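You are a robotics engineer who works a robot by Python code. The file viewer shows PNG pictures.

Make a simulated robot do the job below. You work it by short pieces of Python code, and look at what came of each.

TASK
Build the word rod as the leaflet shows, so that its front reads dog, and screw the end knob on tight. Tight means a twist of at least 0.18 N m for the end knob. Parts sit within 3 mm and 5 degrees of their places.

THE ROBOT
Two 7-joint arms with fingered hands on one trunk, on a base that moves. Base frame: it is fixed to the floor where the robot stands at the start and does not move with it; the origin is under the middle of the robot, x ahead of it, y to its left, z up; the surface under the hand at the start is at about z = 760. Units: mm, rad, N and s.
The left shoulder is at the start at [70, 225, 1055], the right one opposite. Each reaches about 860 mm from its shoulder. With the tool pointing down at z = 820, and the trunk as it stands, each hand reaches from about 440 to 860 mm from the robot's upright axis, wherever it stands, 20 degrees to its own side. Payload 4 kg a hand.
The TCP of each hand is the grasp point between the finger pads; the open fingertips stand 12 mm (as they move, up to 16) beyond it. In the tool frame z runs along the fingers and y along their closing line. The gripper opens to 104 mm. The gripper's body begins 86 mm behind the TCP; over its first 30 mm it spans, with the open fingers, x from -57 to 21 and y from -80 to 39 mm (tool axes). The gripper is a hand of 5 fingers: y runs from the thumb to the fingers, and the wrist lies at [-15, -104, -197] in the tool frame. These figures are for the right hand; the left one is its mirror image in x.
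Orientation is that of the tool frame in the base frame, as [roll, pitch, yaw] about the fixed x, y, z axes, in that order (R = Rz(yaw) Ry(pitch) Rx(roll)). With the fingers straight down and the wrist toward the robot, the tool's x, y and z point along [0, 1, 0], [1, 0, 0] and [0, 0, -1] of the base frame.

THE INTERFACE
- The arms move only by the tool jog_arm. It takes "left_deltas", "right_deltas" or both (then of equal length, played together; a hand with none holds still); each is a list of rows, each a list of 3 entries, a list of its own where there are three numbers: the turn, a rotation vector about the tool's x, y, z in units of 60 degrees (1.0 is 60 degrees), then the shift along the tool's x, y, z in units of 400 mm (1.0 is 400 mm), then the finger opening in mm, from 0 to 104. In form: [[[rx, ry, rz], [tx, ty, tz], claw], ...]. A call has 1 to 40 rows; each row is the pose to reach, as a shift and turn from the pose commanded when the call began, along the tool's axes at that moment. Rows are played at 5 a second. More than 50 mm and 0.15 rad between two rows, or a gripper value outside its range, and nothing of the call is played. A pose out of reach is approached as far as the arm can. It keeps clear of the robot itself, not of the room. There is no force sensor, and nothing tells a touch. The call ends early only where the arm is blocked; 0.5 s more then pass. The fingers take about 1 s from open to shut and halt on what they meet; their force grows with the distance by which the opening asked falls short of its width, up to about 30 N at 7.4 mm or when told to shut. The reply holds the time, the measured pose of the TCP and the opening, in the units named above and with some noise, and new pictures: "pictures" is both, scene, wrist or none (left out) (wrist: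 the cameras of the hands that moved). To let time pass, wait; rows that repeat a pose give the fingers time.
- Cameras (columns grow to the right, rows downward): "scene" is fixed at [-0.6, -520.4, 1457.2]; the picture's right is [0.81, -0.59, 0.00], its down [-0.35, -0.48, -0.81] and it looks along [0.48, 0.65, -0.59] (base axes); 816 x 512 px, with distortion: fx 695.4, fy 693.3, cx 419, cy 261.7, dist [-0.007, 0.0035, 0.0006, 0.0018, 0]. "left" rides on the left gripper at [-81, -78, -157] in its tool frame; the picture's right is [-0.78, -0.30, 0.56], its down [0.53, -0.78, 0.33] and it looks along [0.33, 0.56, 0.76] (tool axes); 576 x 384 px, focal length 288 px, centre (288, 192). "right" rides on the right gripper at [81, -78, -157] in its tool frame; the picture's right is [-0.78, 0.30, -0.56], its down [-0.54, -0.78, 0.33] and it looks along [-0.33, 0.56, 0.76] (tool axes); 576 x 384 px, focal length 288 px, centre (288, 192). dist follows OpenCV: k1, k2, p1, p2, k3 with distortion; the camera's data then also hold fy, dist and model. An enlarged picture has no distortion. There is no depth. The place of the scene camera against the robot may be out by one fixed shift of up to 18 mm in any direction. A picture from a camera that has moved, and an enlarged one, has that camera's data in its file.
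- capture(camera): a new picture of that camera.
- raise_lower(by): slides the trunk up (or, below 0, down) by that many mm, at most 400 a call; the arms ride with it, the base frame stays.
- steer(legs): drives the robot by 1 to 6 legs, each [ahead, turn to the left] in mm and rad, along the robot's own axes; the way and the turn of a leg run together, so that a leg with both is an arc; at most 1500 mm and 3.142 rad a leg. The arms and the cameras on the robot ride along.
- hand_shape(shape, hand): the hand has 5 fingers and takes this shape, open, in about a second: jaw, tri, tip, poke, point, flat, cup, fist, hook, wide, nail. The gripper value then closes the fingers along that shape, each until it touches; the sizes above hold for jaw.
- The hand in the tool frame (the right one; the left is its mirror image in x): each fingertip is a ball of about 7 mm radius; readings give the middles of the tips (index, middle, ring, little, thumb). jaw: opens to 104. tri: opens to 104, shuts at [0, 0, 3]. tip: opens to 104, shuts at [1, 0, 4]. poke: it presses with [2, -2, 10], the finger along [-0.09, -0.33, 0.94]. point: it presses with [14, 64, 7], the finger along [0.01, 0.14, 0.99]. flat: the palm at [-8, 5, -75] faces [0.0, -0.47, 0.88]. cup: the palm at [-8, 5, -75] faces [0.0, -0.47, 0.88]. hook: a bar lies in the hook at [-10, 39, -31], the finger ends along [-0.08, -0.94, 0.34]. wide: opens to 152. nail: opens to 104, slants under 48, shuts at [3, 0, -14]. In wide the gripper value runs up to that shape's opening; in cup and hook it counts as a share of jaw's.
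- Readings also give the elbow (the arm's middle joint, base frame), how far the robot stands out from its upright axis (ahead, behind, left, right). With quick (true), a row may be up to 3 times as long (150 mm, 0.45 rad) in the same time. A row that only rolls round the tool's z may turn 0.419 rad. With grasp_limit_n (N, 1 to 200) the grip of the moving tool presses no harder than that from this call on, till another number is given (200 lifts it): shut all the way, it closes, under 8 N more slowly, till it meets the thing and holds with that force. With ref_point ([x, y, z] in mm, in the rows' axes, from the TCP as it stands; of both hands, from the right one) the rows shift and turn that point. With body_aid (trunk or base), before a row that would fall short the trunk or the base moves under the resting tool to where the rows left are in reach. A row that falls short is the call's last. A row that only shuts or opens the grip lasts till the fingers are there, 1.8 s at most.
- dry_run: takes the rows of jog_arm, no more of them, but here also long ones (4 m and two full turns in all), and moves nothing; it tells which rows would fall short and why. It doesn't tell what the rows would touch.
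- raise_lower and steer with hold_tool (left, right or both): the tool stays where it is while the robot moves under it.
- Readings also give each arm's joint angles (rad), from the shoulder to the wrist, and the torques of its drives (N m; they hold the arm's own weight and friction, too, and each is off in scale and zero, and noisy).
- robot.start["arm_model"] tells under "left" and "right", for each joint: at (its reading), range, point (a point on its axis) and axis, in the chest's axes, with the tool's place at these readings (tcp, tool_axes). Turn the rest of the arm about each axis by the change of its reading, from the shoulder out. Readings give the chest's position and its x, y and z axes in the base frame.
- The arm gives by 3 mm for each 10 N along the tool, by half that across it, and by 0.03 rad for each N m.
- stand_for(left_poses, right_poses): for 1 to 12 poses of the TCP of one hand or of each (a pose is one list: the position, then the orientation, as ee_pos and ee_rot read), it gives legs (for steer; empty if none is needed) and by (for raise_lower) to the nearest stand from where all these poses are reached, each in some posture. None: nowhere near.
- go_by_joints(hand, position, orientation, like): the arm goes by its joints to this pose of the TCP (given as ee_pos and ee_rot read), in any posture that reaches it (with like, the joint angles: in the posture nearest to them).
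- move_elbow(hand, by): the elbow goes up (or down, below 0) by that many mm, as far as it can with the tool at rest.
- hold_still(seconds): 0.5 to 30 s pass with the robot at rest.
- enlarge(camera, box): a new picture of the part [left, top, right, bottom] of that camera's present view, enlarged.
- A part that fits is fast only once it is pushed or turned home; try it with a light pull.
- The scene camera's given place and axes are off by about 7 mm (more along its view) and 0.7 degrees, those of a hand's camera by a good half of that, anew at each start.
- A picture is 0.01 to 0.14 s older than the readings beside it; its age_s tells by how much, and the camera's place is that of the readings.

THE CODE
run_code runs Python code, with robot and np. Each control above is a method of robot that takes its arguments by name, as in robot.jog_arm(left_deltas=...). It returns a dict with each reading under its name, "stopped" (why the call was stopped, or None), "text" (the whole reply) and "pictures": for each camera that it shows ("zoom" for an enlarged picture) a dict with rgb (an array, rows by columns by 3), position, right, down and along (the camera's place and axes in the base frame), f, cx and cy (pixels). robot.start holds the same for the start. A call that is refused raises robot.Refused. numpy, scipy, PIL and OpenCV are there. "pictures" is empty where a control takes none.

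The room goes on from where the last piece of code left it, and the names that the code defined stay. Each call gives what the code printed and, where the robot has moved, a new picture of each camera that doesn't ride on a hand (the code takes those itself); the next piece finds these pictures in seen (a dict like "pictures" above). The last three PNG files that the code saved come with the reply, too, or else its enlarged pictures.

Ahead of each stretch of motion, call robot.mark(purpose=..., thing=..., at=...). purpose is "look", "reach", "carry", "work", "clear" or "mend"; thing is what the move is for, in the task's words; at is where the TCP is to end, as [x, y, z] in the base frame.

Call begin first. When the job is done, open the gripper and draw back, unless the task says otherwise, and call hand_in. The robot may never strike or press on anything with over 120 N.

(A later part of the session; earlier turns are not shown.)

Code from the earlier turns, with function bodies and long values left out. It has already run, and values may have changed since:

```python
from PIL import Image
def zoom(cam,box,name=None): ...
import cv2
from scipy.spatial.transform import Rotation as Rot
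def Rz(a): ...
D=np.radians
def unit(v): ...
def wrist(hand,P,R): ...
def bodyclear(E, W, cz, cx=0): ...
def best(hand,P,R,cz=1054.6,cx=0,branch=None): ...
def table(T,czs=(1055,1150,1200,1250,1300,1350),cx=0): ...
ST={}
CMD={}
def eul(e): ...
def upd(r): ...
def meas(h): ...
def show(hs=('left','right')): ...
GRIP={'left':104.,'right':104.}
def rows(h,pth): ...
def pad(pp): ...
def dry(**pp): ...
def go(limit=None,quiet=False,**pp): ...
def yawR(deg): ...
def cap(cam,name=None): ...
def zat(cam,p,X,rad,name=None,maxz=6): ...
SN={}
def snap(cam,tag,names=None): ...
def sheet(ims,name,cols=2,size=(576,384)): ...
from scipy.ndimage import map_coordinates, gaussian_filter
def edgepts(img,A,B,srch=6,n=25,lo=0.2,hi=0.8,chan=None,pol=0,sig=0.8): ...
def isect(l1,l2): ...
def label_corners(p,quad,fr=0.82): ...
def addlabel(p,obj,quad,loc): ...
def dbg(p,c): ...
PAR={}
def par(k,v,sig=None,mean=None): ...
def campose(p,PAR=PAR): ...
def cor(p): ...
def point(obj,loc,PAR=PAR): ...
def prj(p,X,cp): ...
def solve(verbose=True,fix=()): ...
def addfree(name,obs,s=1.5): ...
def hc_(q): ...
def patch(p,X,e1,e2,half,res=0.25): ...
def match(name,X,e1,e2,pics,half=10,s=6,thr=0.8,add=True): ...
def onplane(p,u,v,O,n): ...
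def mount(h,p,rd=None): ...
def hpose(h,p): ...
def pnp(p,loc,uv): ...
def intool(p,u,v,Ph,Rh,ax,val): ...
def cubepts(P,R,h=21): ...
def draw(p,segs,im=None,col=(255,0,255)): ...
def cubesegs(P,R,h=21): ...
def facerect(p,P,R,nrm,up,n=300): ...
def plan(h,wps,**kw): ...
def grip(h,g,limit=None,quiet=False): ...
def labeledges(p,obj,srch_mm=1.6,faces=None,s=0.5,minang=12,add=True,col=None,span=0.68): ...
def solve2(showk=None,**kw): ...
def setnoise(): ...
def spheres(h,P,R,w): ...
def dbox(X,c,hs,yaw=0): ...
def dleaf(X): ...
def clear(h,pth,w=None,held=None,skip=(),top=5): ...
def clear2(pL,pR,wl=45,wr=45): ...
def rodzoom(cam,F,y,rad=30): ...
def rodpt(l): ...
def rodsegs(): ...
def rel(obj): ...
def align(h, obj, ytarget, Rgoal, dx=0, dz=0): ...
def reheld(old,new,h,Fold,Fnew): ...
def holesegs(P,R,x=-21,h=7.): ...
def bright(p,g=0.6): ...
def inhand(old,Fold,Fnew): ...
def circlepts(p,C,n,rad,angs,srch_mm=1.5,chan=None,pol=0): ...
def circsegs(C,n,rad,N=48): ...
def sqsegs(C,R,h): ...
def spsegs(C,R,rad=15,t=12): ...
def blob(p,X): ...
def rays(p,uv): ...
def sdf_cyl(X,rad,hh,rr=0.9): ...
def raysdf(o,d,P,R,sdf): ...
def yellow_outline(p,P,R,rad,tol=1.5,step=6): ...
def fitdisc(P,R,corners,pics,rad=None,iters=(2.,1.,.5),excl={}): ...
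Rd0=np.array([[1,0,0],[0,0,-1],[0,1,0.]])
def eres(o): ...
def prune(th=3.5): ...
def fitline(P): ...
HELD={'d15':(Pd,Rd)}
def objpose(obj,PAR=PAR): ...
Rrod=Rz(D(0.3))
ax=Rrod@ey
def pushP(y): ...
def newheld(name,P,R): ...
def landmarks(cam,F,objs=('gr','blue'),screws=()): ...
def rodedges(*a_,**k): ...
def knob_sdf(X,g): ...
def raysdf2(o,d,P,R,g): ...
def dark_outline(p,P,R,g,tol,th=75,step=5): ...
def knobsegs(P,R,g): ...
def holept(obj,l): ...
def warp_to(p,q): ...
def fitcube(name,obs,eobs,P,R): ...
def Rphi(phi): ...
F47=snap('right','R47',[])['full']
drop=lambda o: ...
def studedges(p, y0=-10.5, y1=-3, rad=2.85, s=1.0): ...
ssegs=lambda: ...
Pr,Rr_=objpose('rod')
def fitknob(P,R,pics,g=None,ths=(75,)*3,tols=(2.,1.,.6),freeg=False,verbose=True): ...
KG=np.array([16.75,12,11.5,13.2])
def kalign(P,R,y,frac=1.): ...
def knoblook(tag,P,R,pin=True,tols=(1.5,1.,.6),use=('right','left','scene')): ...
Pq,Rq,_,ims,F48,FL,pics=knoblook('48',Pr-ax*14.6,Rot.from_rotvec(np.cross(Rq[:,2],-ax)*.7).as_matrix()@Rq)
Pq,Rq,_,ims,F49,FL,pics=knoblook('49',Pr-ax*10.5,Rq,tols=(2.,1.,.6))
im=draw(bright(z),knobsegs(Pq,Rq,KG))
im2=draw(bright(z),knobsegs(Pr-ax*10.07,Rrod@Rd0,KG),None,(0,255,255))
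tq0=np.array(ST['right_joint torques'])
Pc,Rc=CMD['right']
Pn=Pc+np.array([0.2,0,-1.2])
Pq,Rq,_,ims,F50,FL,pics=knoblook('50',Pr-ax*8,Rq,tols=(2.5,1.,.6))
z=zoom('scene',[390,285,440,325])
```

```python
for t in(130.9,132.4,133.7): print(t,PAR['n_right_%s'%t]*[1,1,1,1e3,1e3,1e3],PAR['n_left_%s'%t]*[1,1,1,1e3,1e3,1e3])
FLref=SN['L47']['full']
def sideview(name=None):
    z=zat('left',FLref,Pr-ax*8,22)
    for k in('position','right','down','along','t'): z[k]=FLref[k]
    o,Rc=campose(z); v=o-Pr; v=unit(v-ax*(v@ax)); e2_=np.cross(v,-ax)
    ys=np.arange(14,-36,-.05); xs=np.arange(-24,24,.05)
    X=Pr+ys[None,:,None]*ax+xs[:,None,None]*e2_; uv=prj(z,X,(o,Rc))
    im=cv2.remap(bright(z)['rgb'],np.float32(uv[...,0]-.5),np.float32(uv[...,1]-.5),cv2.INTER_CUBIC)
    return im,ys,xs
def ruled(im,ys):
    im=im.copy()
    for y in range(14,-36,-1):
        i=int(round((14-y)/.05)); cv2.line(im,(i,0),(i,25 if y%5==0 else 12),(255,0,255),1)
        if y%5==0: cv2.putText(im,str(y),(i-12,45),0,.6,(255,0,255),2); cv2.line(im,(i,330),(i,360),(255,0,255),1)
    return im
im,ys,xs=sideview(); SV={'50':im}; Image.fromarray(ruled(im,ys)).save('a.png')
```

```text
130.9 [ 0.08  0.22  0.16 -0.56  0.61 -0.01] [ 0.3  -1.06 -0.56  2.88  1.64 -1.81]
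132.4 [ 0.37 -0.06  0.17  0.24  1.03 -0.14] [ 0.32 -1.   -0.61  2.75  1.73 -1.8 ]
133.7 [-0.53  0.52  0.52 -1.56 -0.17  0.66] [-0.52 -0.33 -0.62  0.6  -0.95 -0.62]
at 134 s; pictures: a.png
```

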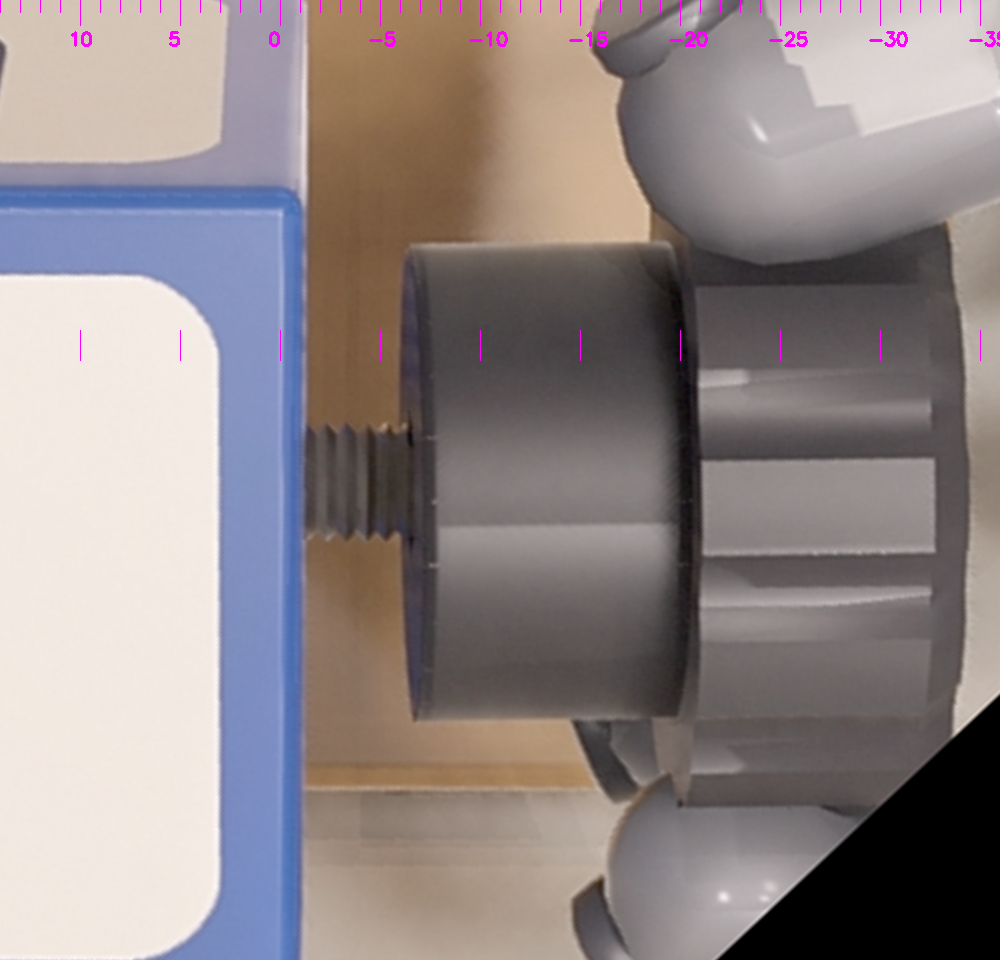

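```python
def gap(im):
    g=im.astype(float).mean(2); out=[]
    def edge(r0,r1,y0,y1,pol):
        p=gaussian_filter(g[r0:r1].mean(0),2); d=np.gradient(p)*pol; i0,i1=int((14-y0)/.05),int((14-y1)/.05); return 14-(i0+np.argmax(d[i0:i1]))*.05
    lab=edge(400,700,6,1,-1)
    top=edge(255,262,-1.6,-12,-1); bot=edge(700,707,-1.6,-12,-1)
    return round(lab,2),round(top,2),round(bot,2),round(lab-(top+bot)/2-4.35,2)
print(gap(SV['50']))
tq0=np.array(ST['right_joint torques'])
Pc,Rc=CMD['right']
r=go(right=plan('right',[(Pc+ax*3.2,None,None,1.0)],smooth=1)); print(np.array(ST['right_joint torques'])-tq0)
im,ys,xs=sideview(); SV['51']=im; print(gap(im)); Image.fromarray(ruled(im,ys)).save('a.png')
```

```text
(np.float64(3.1), np.float64(-6.3), np.float64(-6.5), np.float64(5.15))
["right joints allow a turn about the tool's z of: [0.175, -1.396]"]
right [421.6  49.2 847.6] w 24.2  err [ 0.1  -1.57  1.61] [-0.07 -0.18 -0.27] deg 
  q [-0.07  0.23 -0.55  1.46  2.02 -0.43 -0.16] elb [66.8, -290.6, 965.9] 
  tq [7.82, -1.78, 0.82, 8.27, -0.04, 0.03, -0.17]
t 134.9 chest [-0.8, -1.0, 1290.2]
[-0.2  -1.15 -0.54 -1.48 -0.19  0.11 -0.16]
(np.float64(3.3), np.float64(-5.1), np.float64(-4.85), np.float64(3.93))
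at 135 s; pictures: scene, a.png
```

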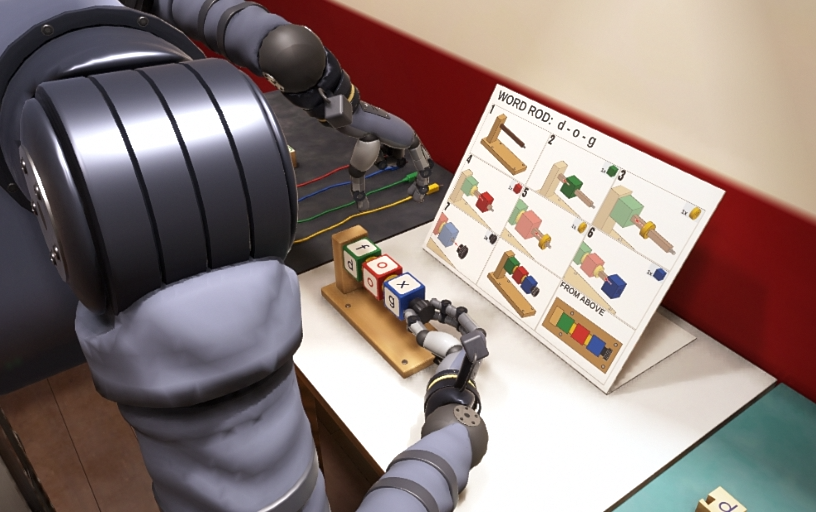

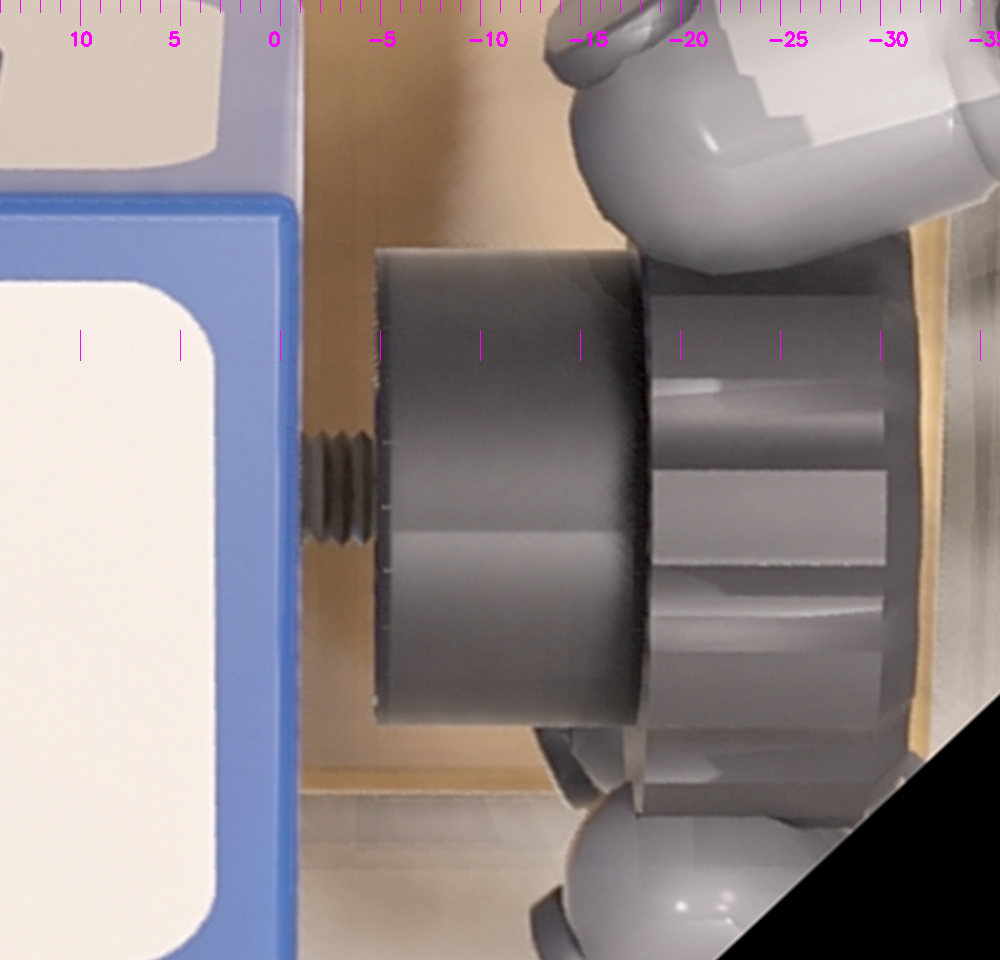

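```python
Ph,Rh=hpose('right',F47); P47,R47=HELD['k47']; kc=Rh.T@(P47+R47[:,2]*19-Ph); print('knob head centre in tool',kc,Rh.T@R47[:,2])
Pc,Rc=CMD['right']; print('axis in cmd tool',Rc.T@(Pr-Pc-ax*((Pr-Pc)@ax)), 'tool z',Rrod.T@Rc[:,2])
kc=np.array([kc[0],kc[1],0.]); PHI=15.
def rollpath(dphi,step,adv=0.,g=0.,ramp=2):
    Pc,Rc=CMD['right']; C=Pc+Rc@kc; n=int(np.ceil(abs(dphi)/step)); w=np.convolve(np.ones(n),np.ones(ramp)); s=np.cumsum(w)/w.sum(); out=[]
    for f in s:
        R=Rc@Rz(D(dphi*f)); out.append((C+Rc[:,2]*adv*f-R@kc,R,g))
    return out
pR=rollpath(130,8,0.4); rr=dry(right=pR)
if 'every row is in reach' in rr['text']:
    t0=ST['time_s']; r=go(right=pR); PHI+=130; print(ST['time_s']-t0,ST['right_fingertips'])
    im,ys,xs=sideview(); SV['52']=im; print(gap(im)); Image.fromarray(ruled(im,ys)).save('a.png')
```

```text
knob head centre in tool [ 0.08 -3.03  1.48] [ 0.01 -0.01 -1.  ]
axis in cmd tool [ 1.12 -1.47  0.02] tool z [-0.    1.    0.01]
18 rows: every row is in reach
right fingertips at the last pose, as now bent (base frame): [[407.0, 56.0, 828.0], [396.0, 55.0, 843.0], [407.0, -15.0, 869.0], [401.0, -20.0, 879.0], [435.0, 55.0, 859.0]]
["right joints allow a turn about the tool's z of: [0.698, -1.222]"]
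right [419.4  49.2 846.5] w 24.0  err [ 3.34 -1.92  1.32] [ 0.02 -0.39 -0.23] deg 
  q [ 0.87  0.38 -1.61  1.08  2.49 -1.15  2.16] elb [310.3, -327.9, 1086.2] 
  tq [16.84, -1.08, 3.36, 5.13, 0.24, -0.37, 0.11]
t 138.8 chest [-0.6, -0.3, 1289.2]
3.9000000000000057 [[9.1, 17.4, 4.5], [-8.7, 17.8, 3.6], [-24.3, -5.9, -66.5], [-36.7, -4.6, -71.0], [0.1, -23.5, 3.1]]
(np.float64(3.05), np.float64(-4.6), np.float64(-4.7), np.float64(3.35))
at 139 s; pictures: scene, a.png
```

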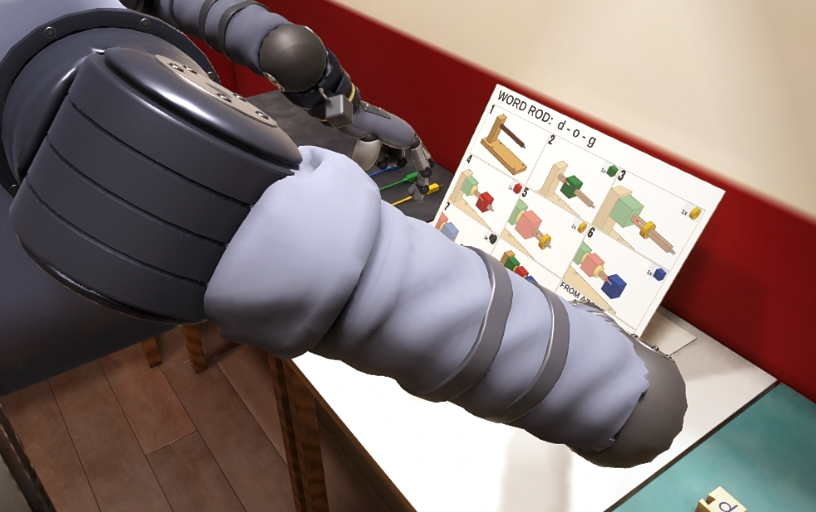

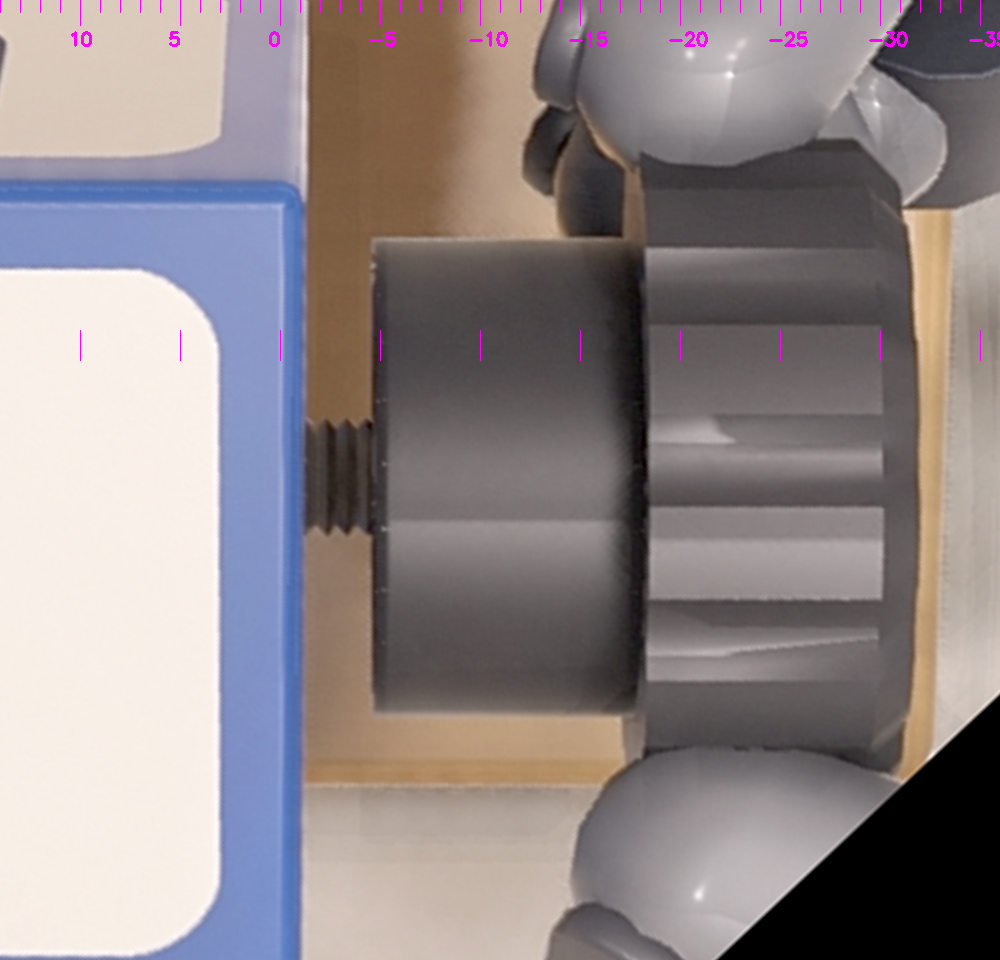

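```python
kc=np.array([-0.3,-1.3,0.]); BIAS=np.array([0.2,0.2,0.8]); PHI=145.
def kpose(phi,face): R=Rphi(phi); return Pr+ax*(face-22.9)-R@kc-BIAS,R
def prof(a,b,peak=19):
    n=int(np.ceil(abs(b-a)/peak)); w=np.convolve(np.ones(n),np.ones(2)); return a+(b-a)*np.cumsum(w)/w.sum()
def goref(pth,limit=None):
    P0,R0_=CMD['right']; C0=P0+R0_@kc
    rw=[[(Rot.from_matrix(R0_.T@R).as_rotvec()/D(60)).tolist(),np.round(R0_.T@(P+R@kc-C0)/400,7).tolist(),float(g)] for P,R,g in pth]
    kw={} if limit is None else {'grasp_limit_n':limit}
    r=upd(robot.jog_arm(right_deltas=rw,ref_point=kc.tolist(),**kw)); CMD['right']=(pth[-1][0].copy(),pth[-1][1].copy()); GRIP['right']=pth[-1][2]
    extra=[l for l in r['text'].split('\n') if not any(l.startswith(x) for x in('time_s','left','right_','right joints allow','trunk','robot x','stands','chest'))]
    if extra: print(extra)
    return r
def regrip(face,a=15.):
    global PHI
    Pc,Rc=CMD['right']; pth=[(Pc,Rc,44.),(*kpose(PHI,face),44.)]+[(*kpose(p,face),44.) for p in prof(PHI,a)]; PHI=a; return pth
t0=ST['time_s']; G=3.35
r=goref(regrip(-1.3-G+.2)); show(['right']); print(ST['time_s']-t0)
im,ys,xs=sideview(); print(gap(im)); Image.fromarray(ruled(im,ys)).save('a.png')
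```

```text
right [421.5  48.6 847.9] w 43.6  err [-0.02  0.57  1.29] [-0.16 -0.23 -0.  ] deg 
  q [ 0.23  0.5  -1.11  1.48  0.4   0.25  1.83] elb [146.0, -369.5, 1000.6] 
  tq [11.58, 2.05, 3.29, 8.86, -0.02, 1.11, -0.02]
t 142.7 chest [-0.8, 0.2, 1289.7]
3.8999999999999773
(np.float64(2.45), np.float64(-5.2), np.float64(-5.3), np.float64(3.35))
at 143 s; pictures: scene, a.png
```

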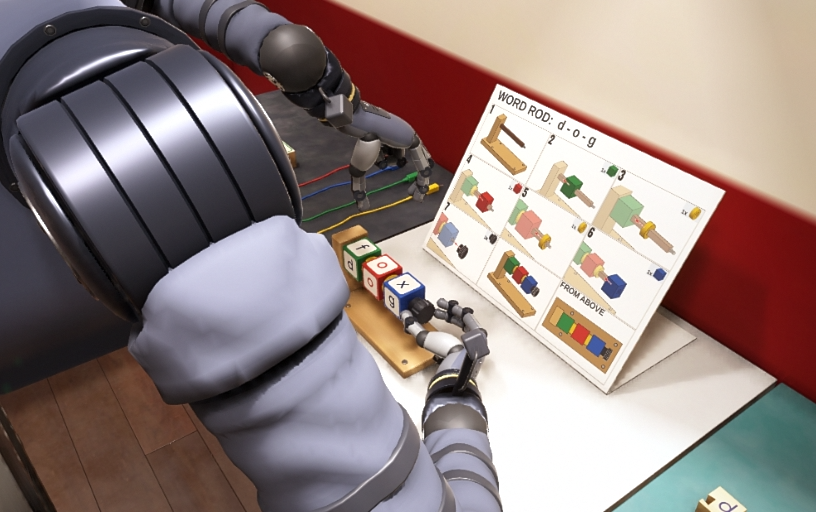

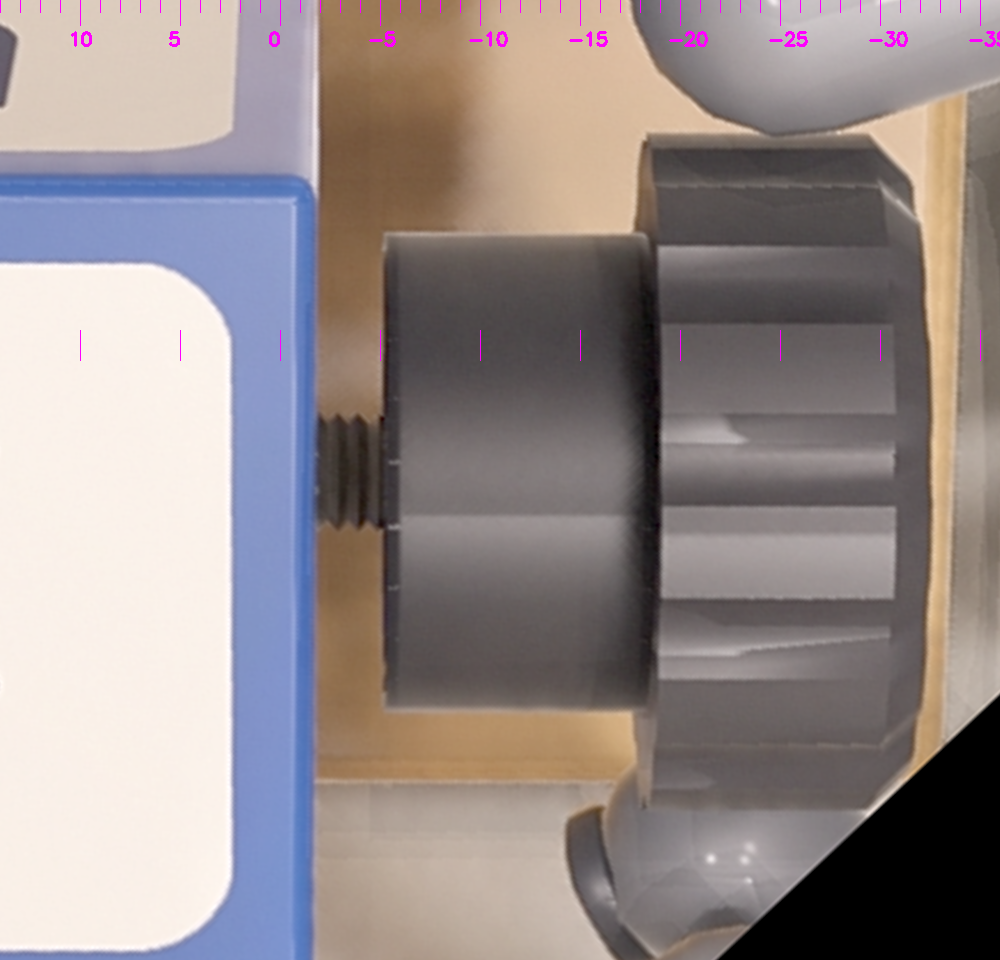

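```python
def turn(face,b=145.,peak=15):
    global PHI
    Pc,Rc=CMD['right']; pth=[(Pc,Rc,0.)]+[(*kpose(p,face),0.) for p in prof(PHI,b,peak)]; PHI=b; return pth
t0=ST['time_s']; face=-1.3-G+.2
r=goref(turn(face)); show(['right']); print(ST['time_s']-t0,ST['right_fingertips'])
im,ys,xs=sideview(); print(gap(im)); Image.fromarray(ruled(im,ys)).save('a.png')
```

```text
right [419.7  48.8 846.8] w 25.0  err [0.41 0.78 1.14] [0.32 0.06 0.04] deg 
  q [ 0.61  0.32 -1.05  1.07  1.98 -1.38  2.34] elb [262.1, -311.3, 1032.8] 
  tq [16.38, 0.5, 3.62, 6.33, 0.42, -0.32, 0.12]
t 146.5 chest [0.2, 0.4, 1290.1]
3.8000000000000114 [[8.6, 17.8, 3.4], [-8.7, 19.4, 4.1], [-26.1, -4.5, -65.4], [-37.1, -4.3, -70.1], [0.3, -22.1, 2.7]]
(np.float64(2.5), np.float64(-4.85), np.float64(-4.75), np.float64(2.95))
at 147 s; pictures: scene, a.png
```

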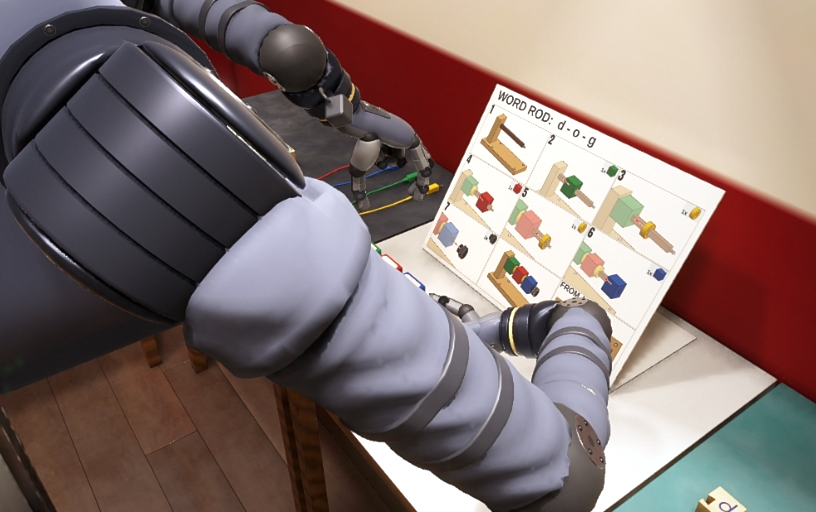

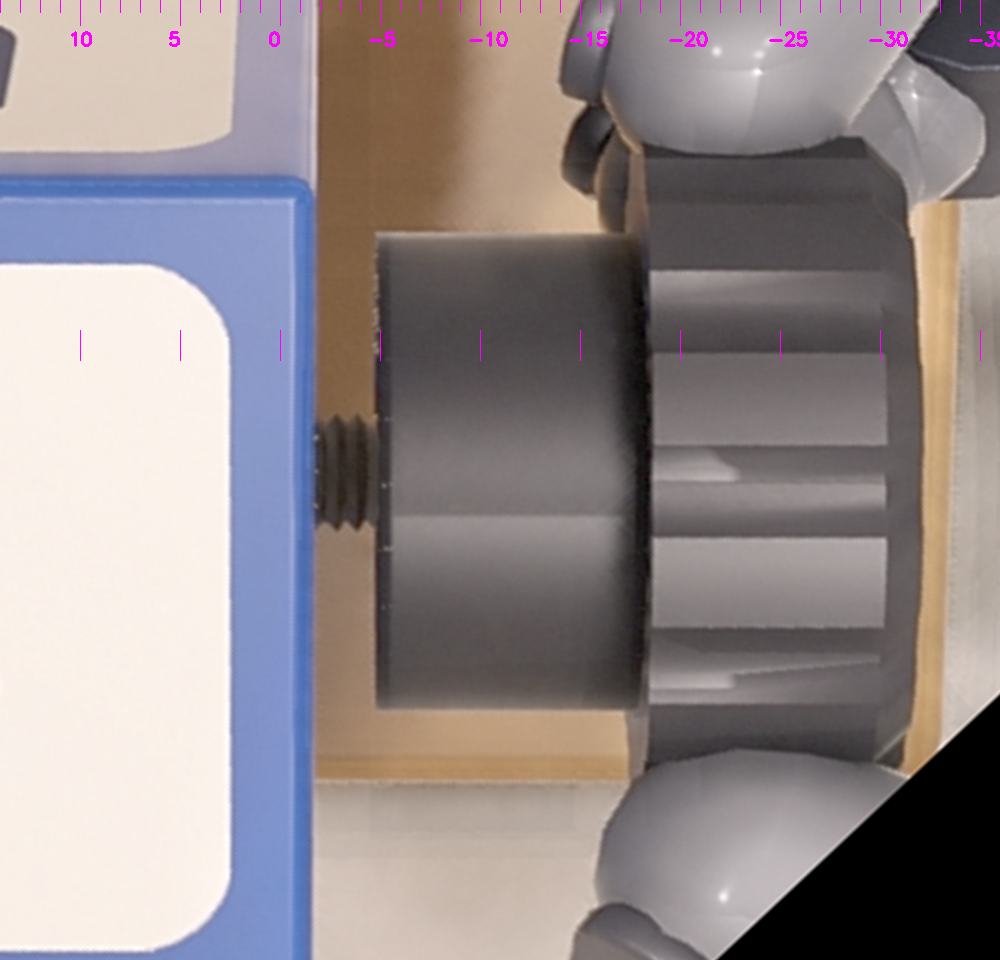

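```python
G=2.95; HIST=[]
def cycle(G,b=145.,limit=None):
    face=-1.3-G+.2; p1=regrip(face)
    global PHI
    pth=p1+[(p1[-1][0],p1[-1][1],0.)]+[(*kpose(p,face),0.) for p in prof(PHI,b,15)]; PHI=b
    return goref(pth,limit)
for i in range(4):
    t0=ST['time_s']; r=cycle(G)
    im,ys,xs=sideview(); g=gap(im); err=meas('right')[0]-CMD['right'][0]
    print(i,round(ST['time_s']-t0,1),[float(x) for x in g],'w',ST['right_gripper_width'],'err',err,'q',np.array(ST['right_joint angles']),'tq',ST['right_joint torques'][4:])
    HIST.append(im); d=G-g[3]; G=g[3]
    if r['stopped'] or not 0.15<d<0.6 or np.abs(err).max()>3.5 or G<0.7: break
Image.fromarray(ruled(im,ys)).save('a.png')
```

```text
0 6.8 [2.35, -4.7, -4.5, 2.6] w 25.5 err [0.01 0.58 3.04] q [ 0.59  0.31 -1.02  1.07  1.95 -1.39  2.36] tq [0.34, -0.14, 0.1]
1 6.7 [2.5, -4.2, -4.05, 2.28] w 24.2 err [0.41 1.43 1.14] q [ 0.57  0.3  -0.97  1.07  1.91 -1.41  2.37] tq [0.24, -0.31, 0.15]
2 6.5 [2.75, -3.65, -3.55, 2.0] w 25.3 err [0.51 1.51 1.04] q [ 0.57  0.29 -0.96  1.07  1.9  -1.42  2.36] tq [0.54, 0.08, 0.19]
3 6.5 [2.6, -3.4, -3.35, 1.63] w 24.0 err [-1.49  0.73  1.44] q [ 0.55  0.28 -0.92  1.07  1.86 -1.44  2.38] tq [0.86, -0.09, 0.05]
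at 173 s; pictures: scene, a.png
```

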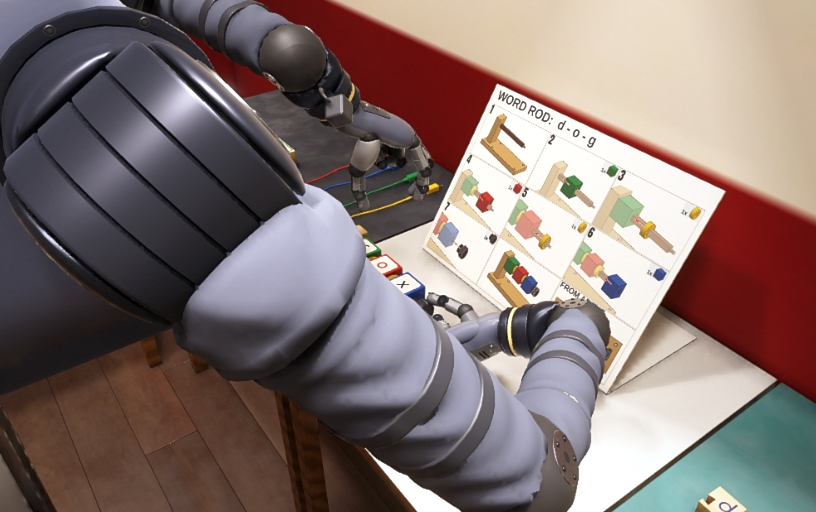

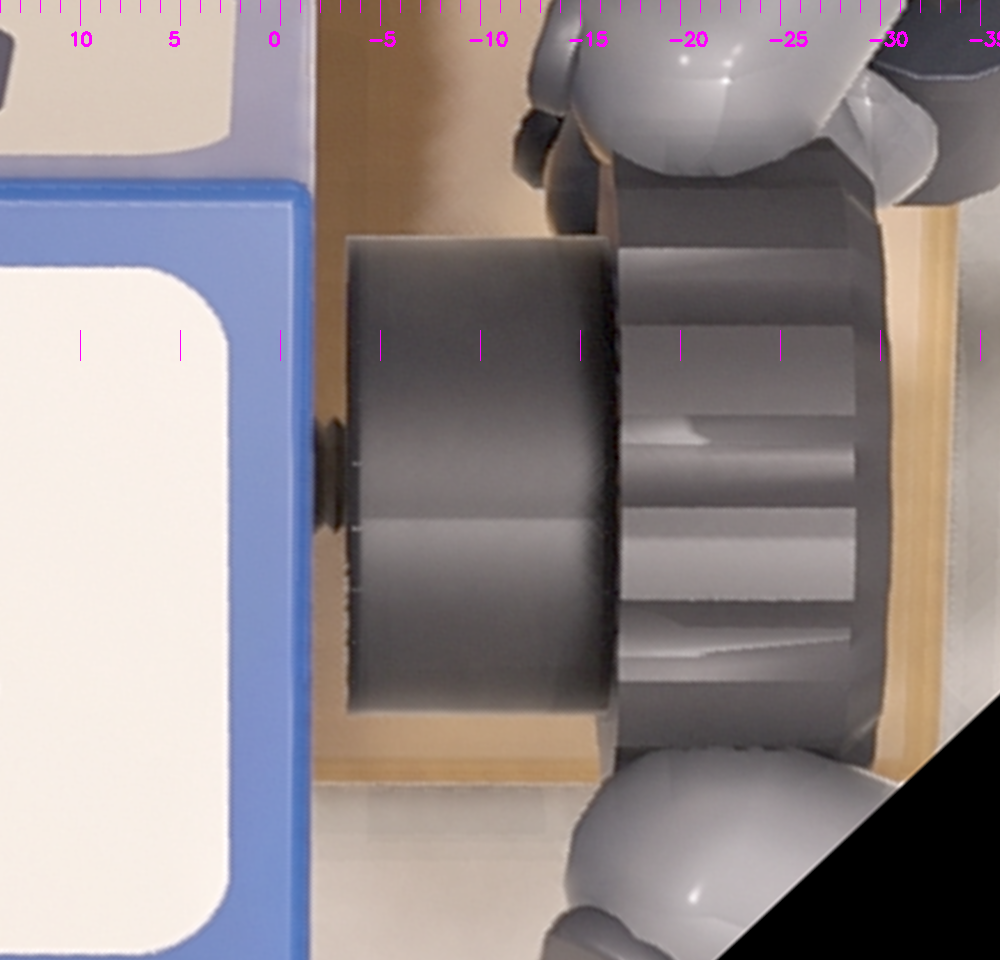

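```python
def gap2(im):
    g=im.astype(float).mean(2)
    def edge(r0,r1,y0,y1,pol):
        p=gaussian_filter(g[r0:r1].mean(0),2); d=np.gradient(p)*pol; i0,i1=int((14-y0)/.05),int((14-y1)/.05); return 14-(i0+np.argmax(d[i0:i1]))*.05
    lab=edge(400,700,6,1,-1); back=edge(440,520,-27.5,-33.5,1); return round(float(lab-back),2)
print([gap2(i) for i in [SV['51'],SV['52']]+HIST]); C0=gap2(HIST[-1])-1.63
BIAS=np.array([0.2,0.9,1.1])
for i in range(3):
    t0=ST['time_s']; r=cycle(G)
    im,ys,xs=sideview(); g=gap2(im)-C0; err=meas('right')[0]-CMD['right'][0]
    print(i,round(ST['time_s']-t0,1),round(g,2),gap(im)[3],'w',ST['right_gripper_width'],'err',err,np.degrees(Rot.from_matrix(meas('right')[1]@CMD['right'][1].T).as_rotvec()),'tq',ST['right_joint torques'][4:])
    HIST.append(im); d=G-g; G=g
    if r['stopped'] or not 0.15<d<0.6 or np.abs(err).max()>3.5 or G<0.6: break
Image.fromarray(ruled(im,ys)).save('a.png')
```

```text
[35.4, 35.0, 34.3, 33.9, 33.55, 33.15]
0 6.9 1.33 1.27 w 25.8 err [0.41 1.06 2.04] [-0.07  0.   -0.14] tq [0.4, -0.5, 0.11]
1 7.0 0.93 0.45 w 25.0 err [-1.08  1.06  0.94] [0.03 0.06 0.06] tq [0.82, 0.09, 0.09]
2 7.6 0.58 0.27 w 23.0 err [-0.48  0.66  2.24] [ 0.03 -0.05  0.24] tq [0.31, 0.0, 0.15]
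at 195 s; pictures: scene, a.png
```

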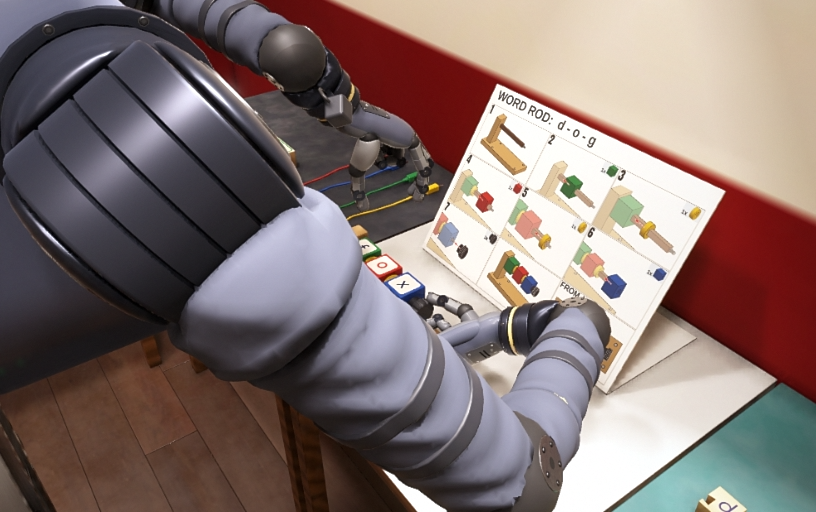

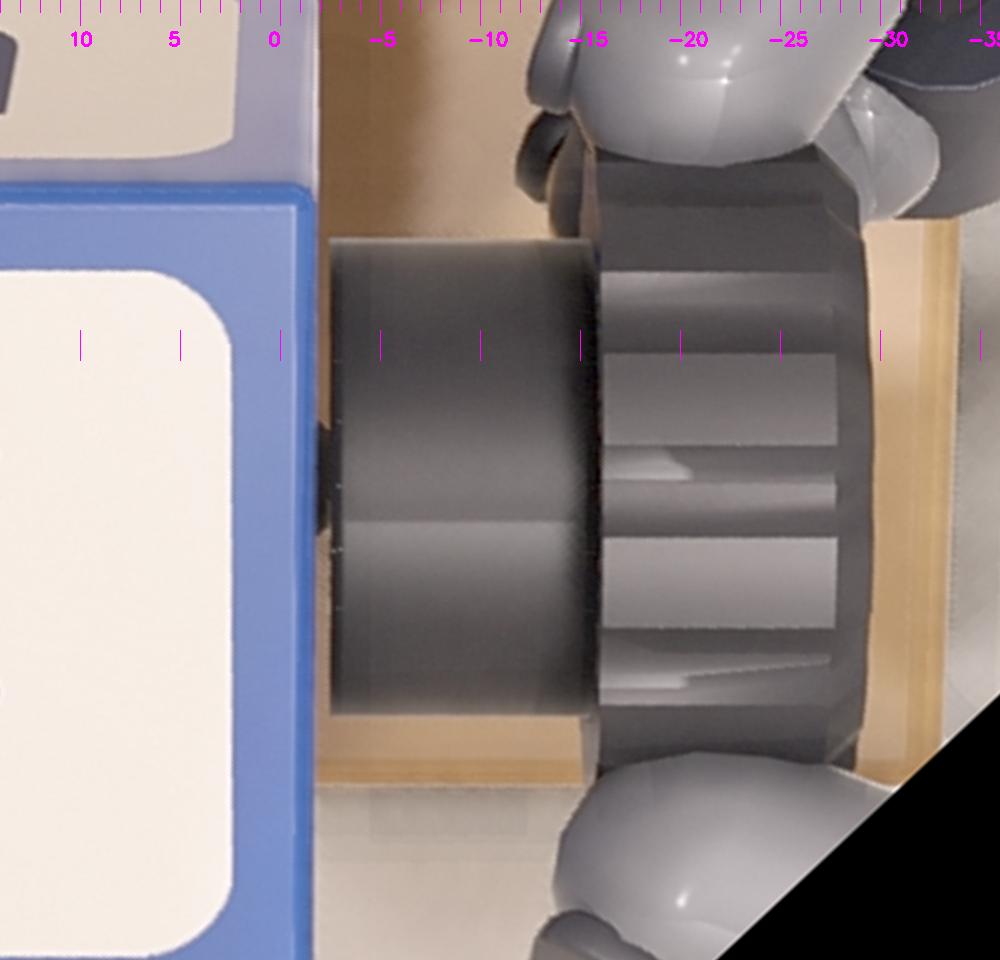

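```python
r=cycle(G)
im,ys,xs=sideview(); g=gap2(im)-C0; err=meas('right')[0]-CMD['right'][0]
print(round(g,2),'w',ST['right_gripper_width'],'err',err,np.degrees(Rot.from_matrix(meas('right')[1]@CMD['right'][1].T).as_rotvec()),'tq',ST['right_joint torques'][4:]); G=g; HIST.append(im)
Image.fromarray(ruled(im,ys)).save('a.png')
```

```text
0.28 w 24.0 err [0.02 1.31 2.64] [-0.17 -0.17  0.  ] tq [0.18, -0.11, 0.19]
at 203 s; pictures: scene, a.png
```

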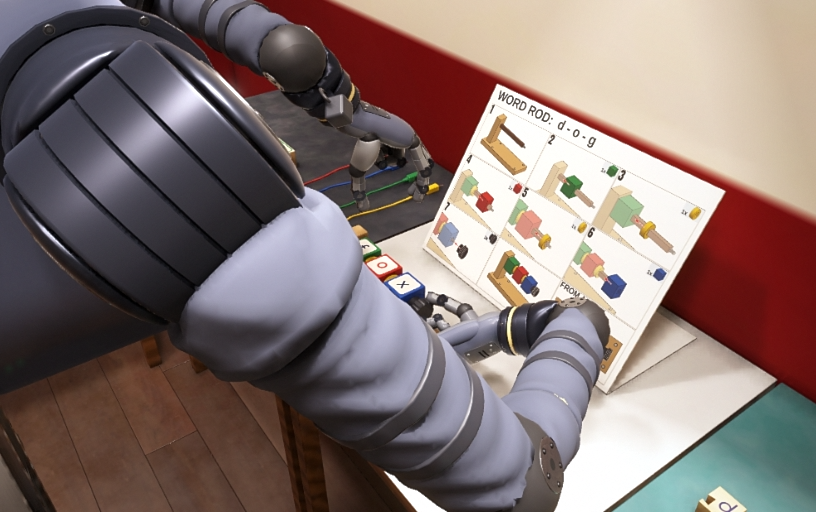

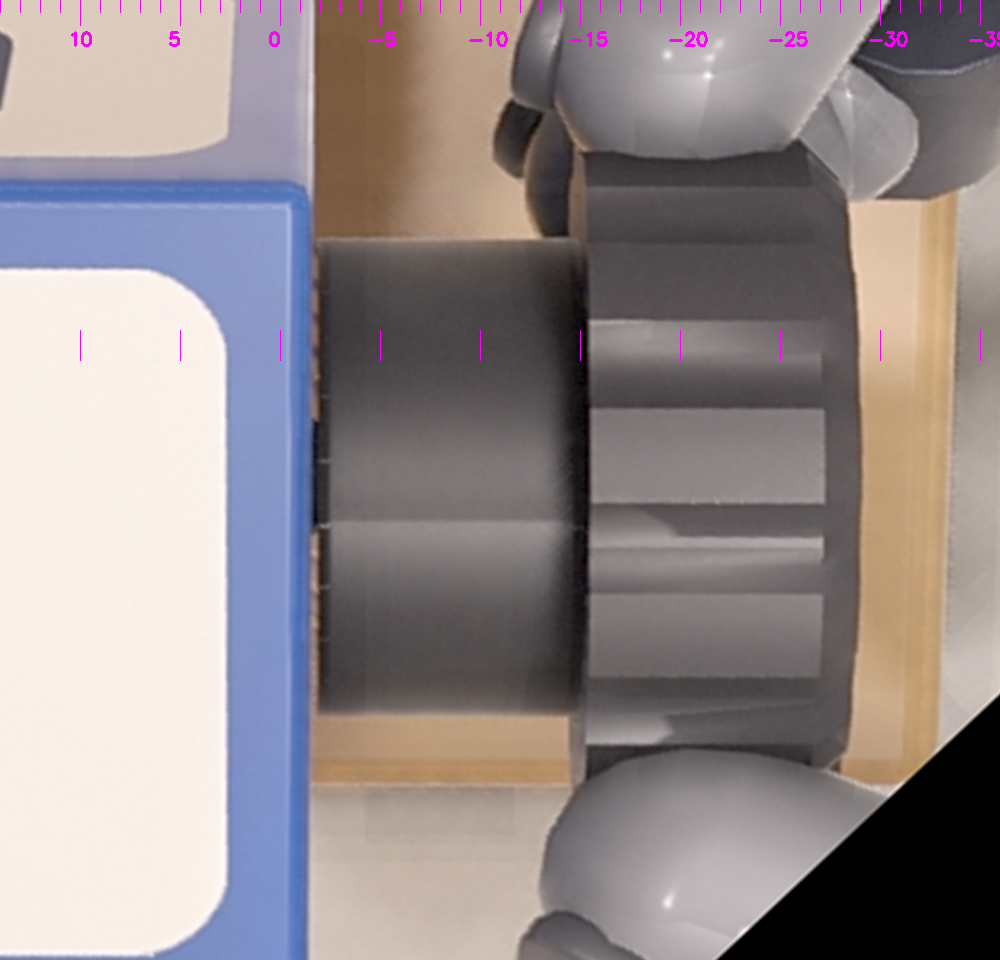

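```python
BIAS=np.array([0.2,1.0,1.4])
r=cycle(G-0.1,b=95.,limit=18)
STEP=[]
def status():
    im,ys,xs=sideview(); g=gap2(im)-C0; err=meas('right')[0]-CMD['right'][0]
    F=cap('right'); F['cam']='right'; F['t']=ST['time_s']; z=zoom('right',[225,205,345,285])
    print('phi',PHI,'gap',round(g,2),'w',ST['right_gripper_width'],'err',err,np.degrees(Rot.from_matrix(meas('right')[1]@CMD['right'][1].T).as_rotvec()),'tq',ST['right_joint torques'],'tips',ST['right_fingertips'][:2],ST['right_fingertips'][4])
    STEP.append((PHI,im,bright(z)['rgb'],dict(ST))); return im,bright(z)['rgb']
a_,b_=status(); sheet([ruled(a_,ys),b_],'a.png',2,(720,600))
```

```text
phi 95.0 gap -0.02 w 21.5 err [-0.46  2.    1.86] [-0.35  0.04 -0.38] tq [14.88, 2.4, 4.08, 6.78, 0.26, 0.56, 0.08] tips [[8.8, 17.9, 4.1], [-8.6, 17.9, 4.4]] [-0.9, -21.6, 3.0]
at 209 s; pictures: scene, a.png
```

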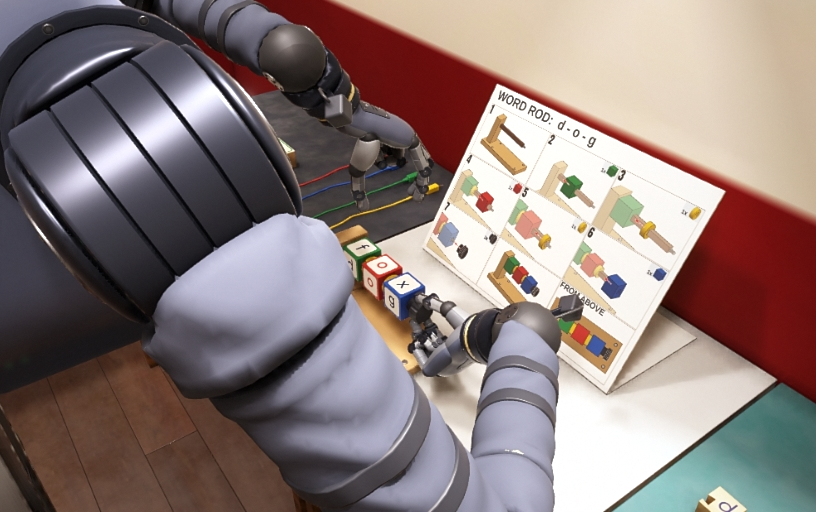

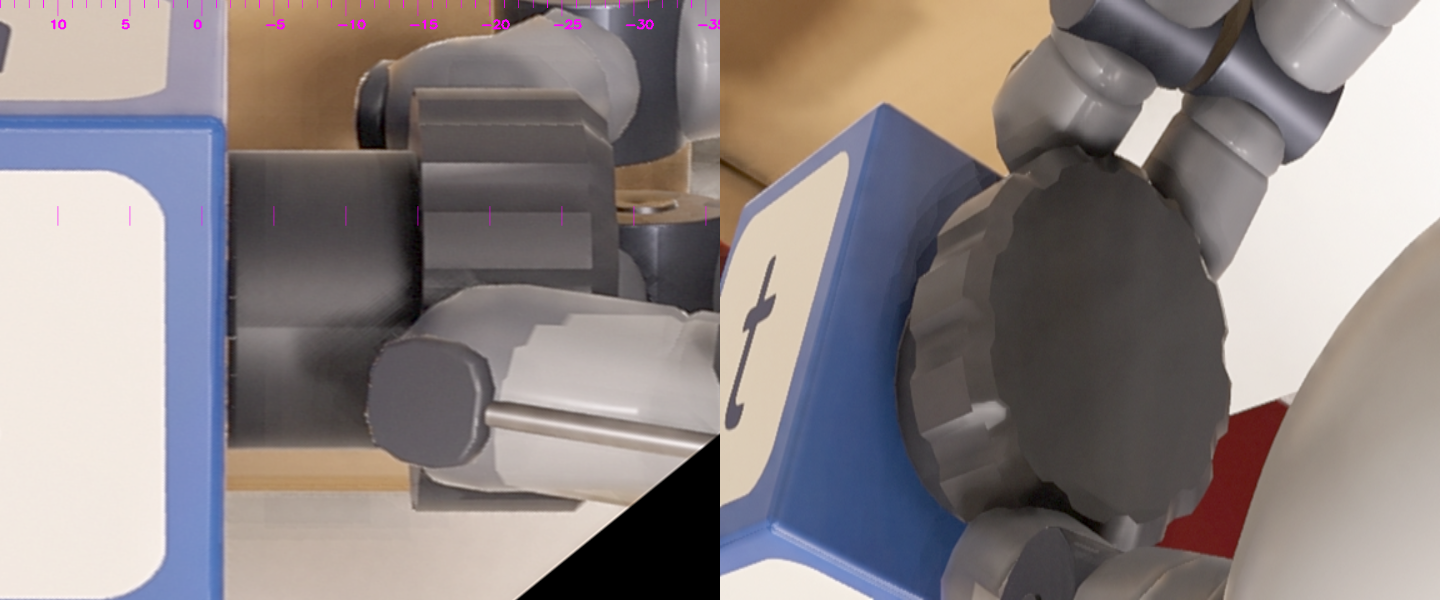

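```python
def more(d,step=7):
    global PHI
    Pc,Rc=CMD['right']; C=Pc+Rc@kc; pth=[]
    for p in prof(PHI,PHI+d,step): R=Rphi(p); pth.append((C-R@kc,R,0.))
    PHI+=d; return goref(pth)
r=more(20); a_,b_=status()
g0=cv2.cvtColor(STEP[-2][2],cv2.COLOR_RGB2GRAY); g1_=cv2.cvtColor(STEP[-1][2],cv2.COLOR_RGB2GRAY)
sheet([ruled(STEP[-2][1],ys),STEP[-2][2],ruled(a_,ys),b_],'a.png',2,(720,560))
```

```text
phi 115.0 gap -0.07 w 21.4 err [-0.79  2.9   2.45] [-0.22 -0.08 -0.31] tq [15.66, 2.83, 3.51, 5.62, -0.04, 0.34, 0.21] tips [[8.8, 17.9, 4.1], [-8.7, 17.6, 4.0]] [-0.9, -21.6, 3.0]
at 210 s; pictures: scene, a.png
```

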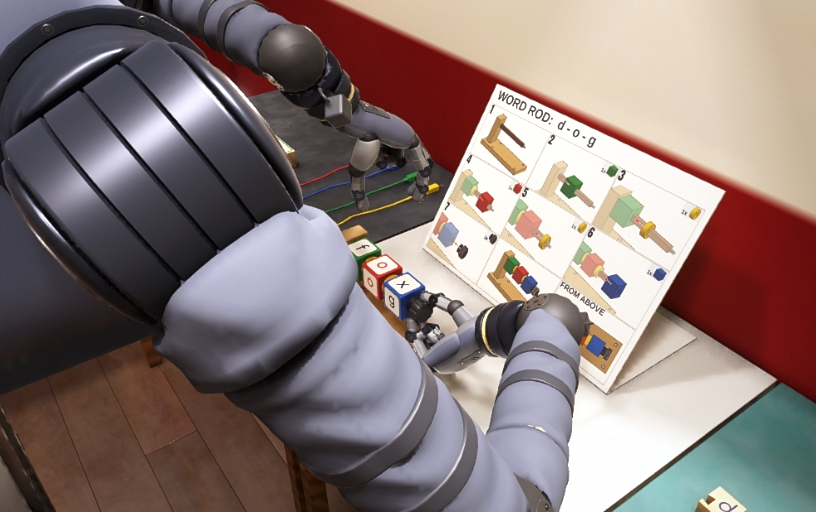

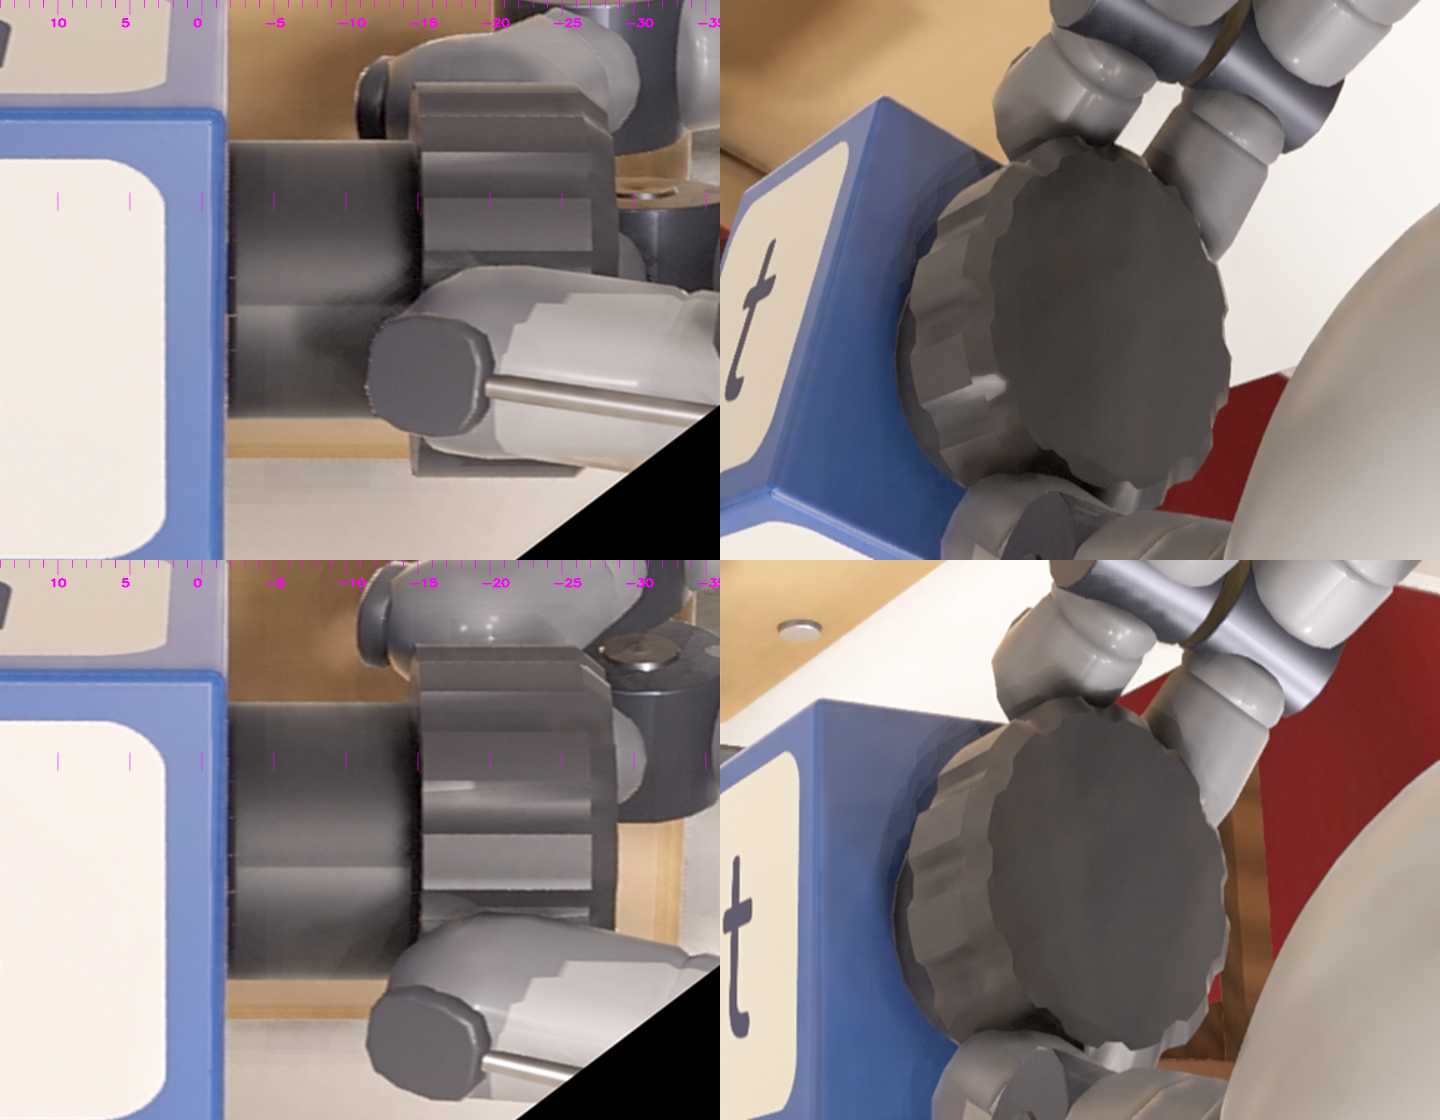

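```python
r=more(28); a_,b_=status()
sheet([ruled(STEP[-2][1],ys),STEP[-2][2],ruled(a_,ys),b_],'a.png',2,(720,560))
```

```text
phi 143.0 gap -0.12 w 21.2 err [-0.31  1.11  2.07] [ 0.1  -0.    0.26] tq [17.89, 2.23, 3.84, 5.76, 0.1, 0.36, 0.24] tips [[8.8, 17.9, 4.1], [-8.7, 17.6, 4.0]] [1.1, -22.4, 2.7]
at 212 s; pictures: scene, a.png
```

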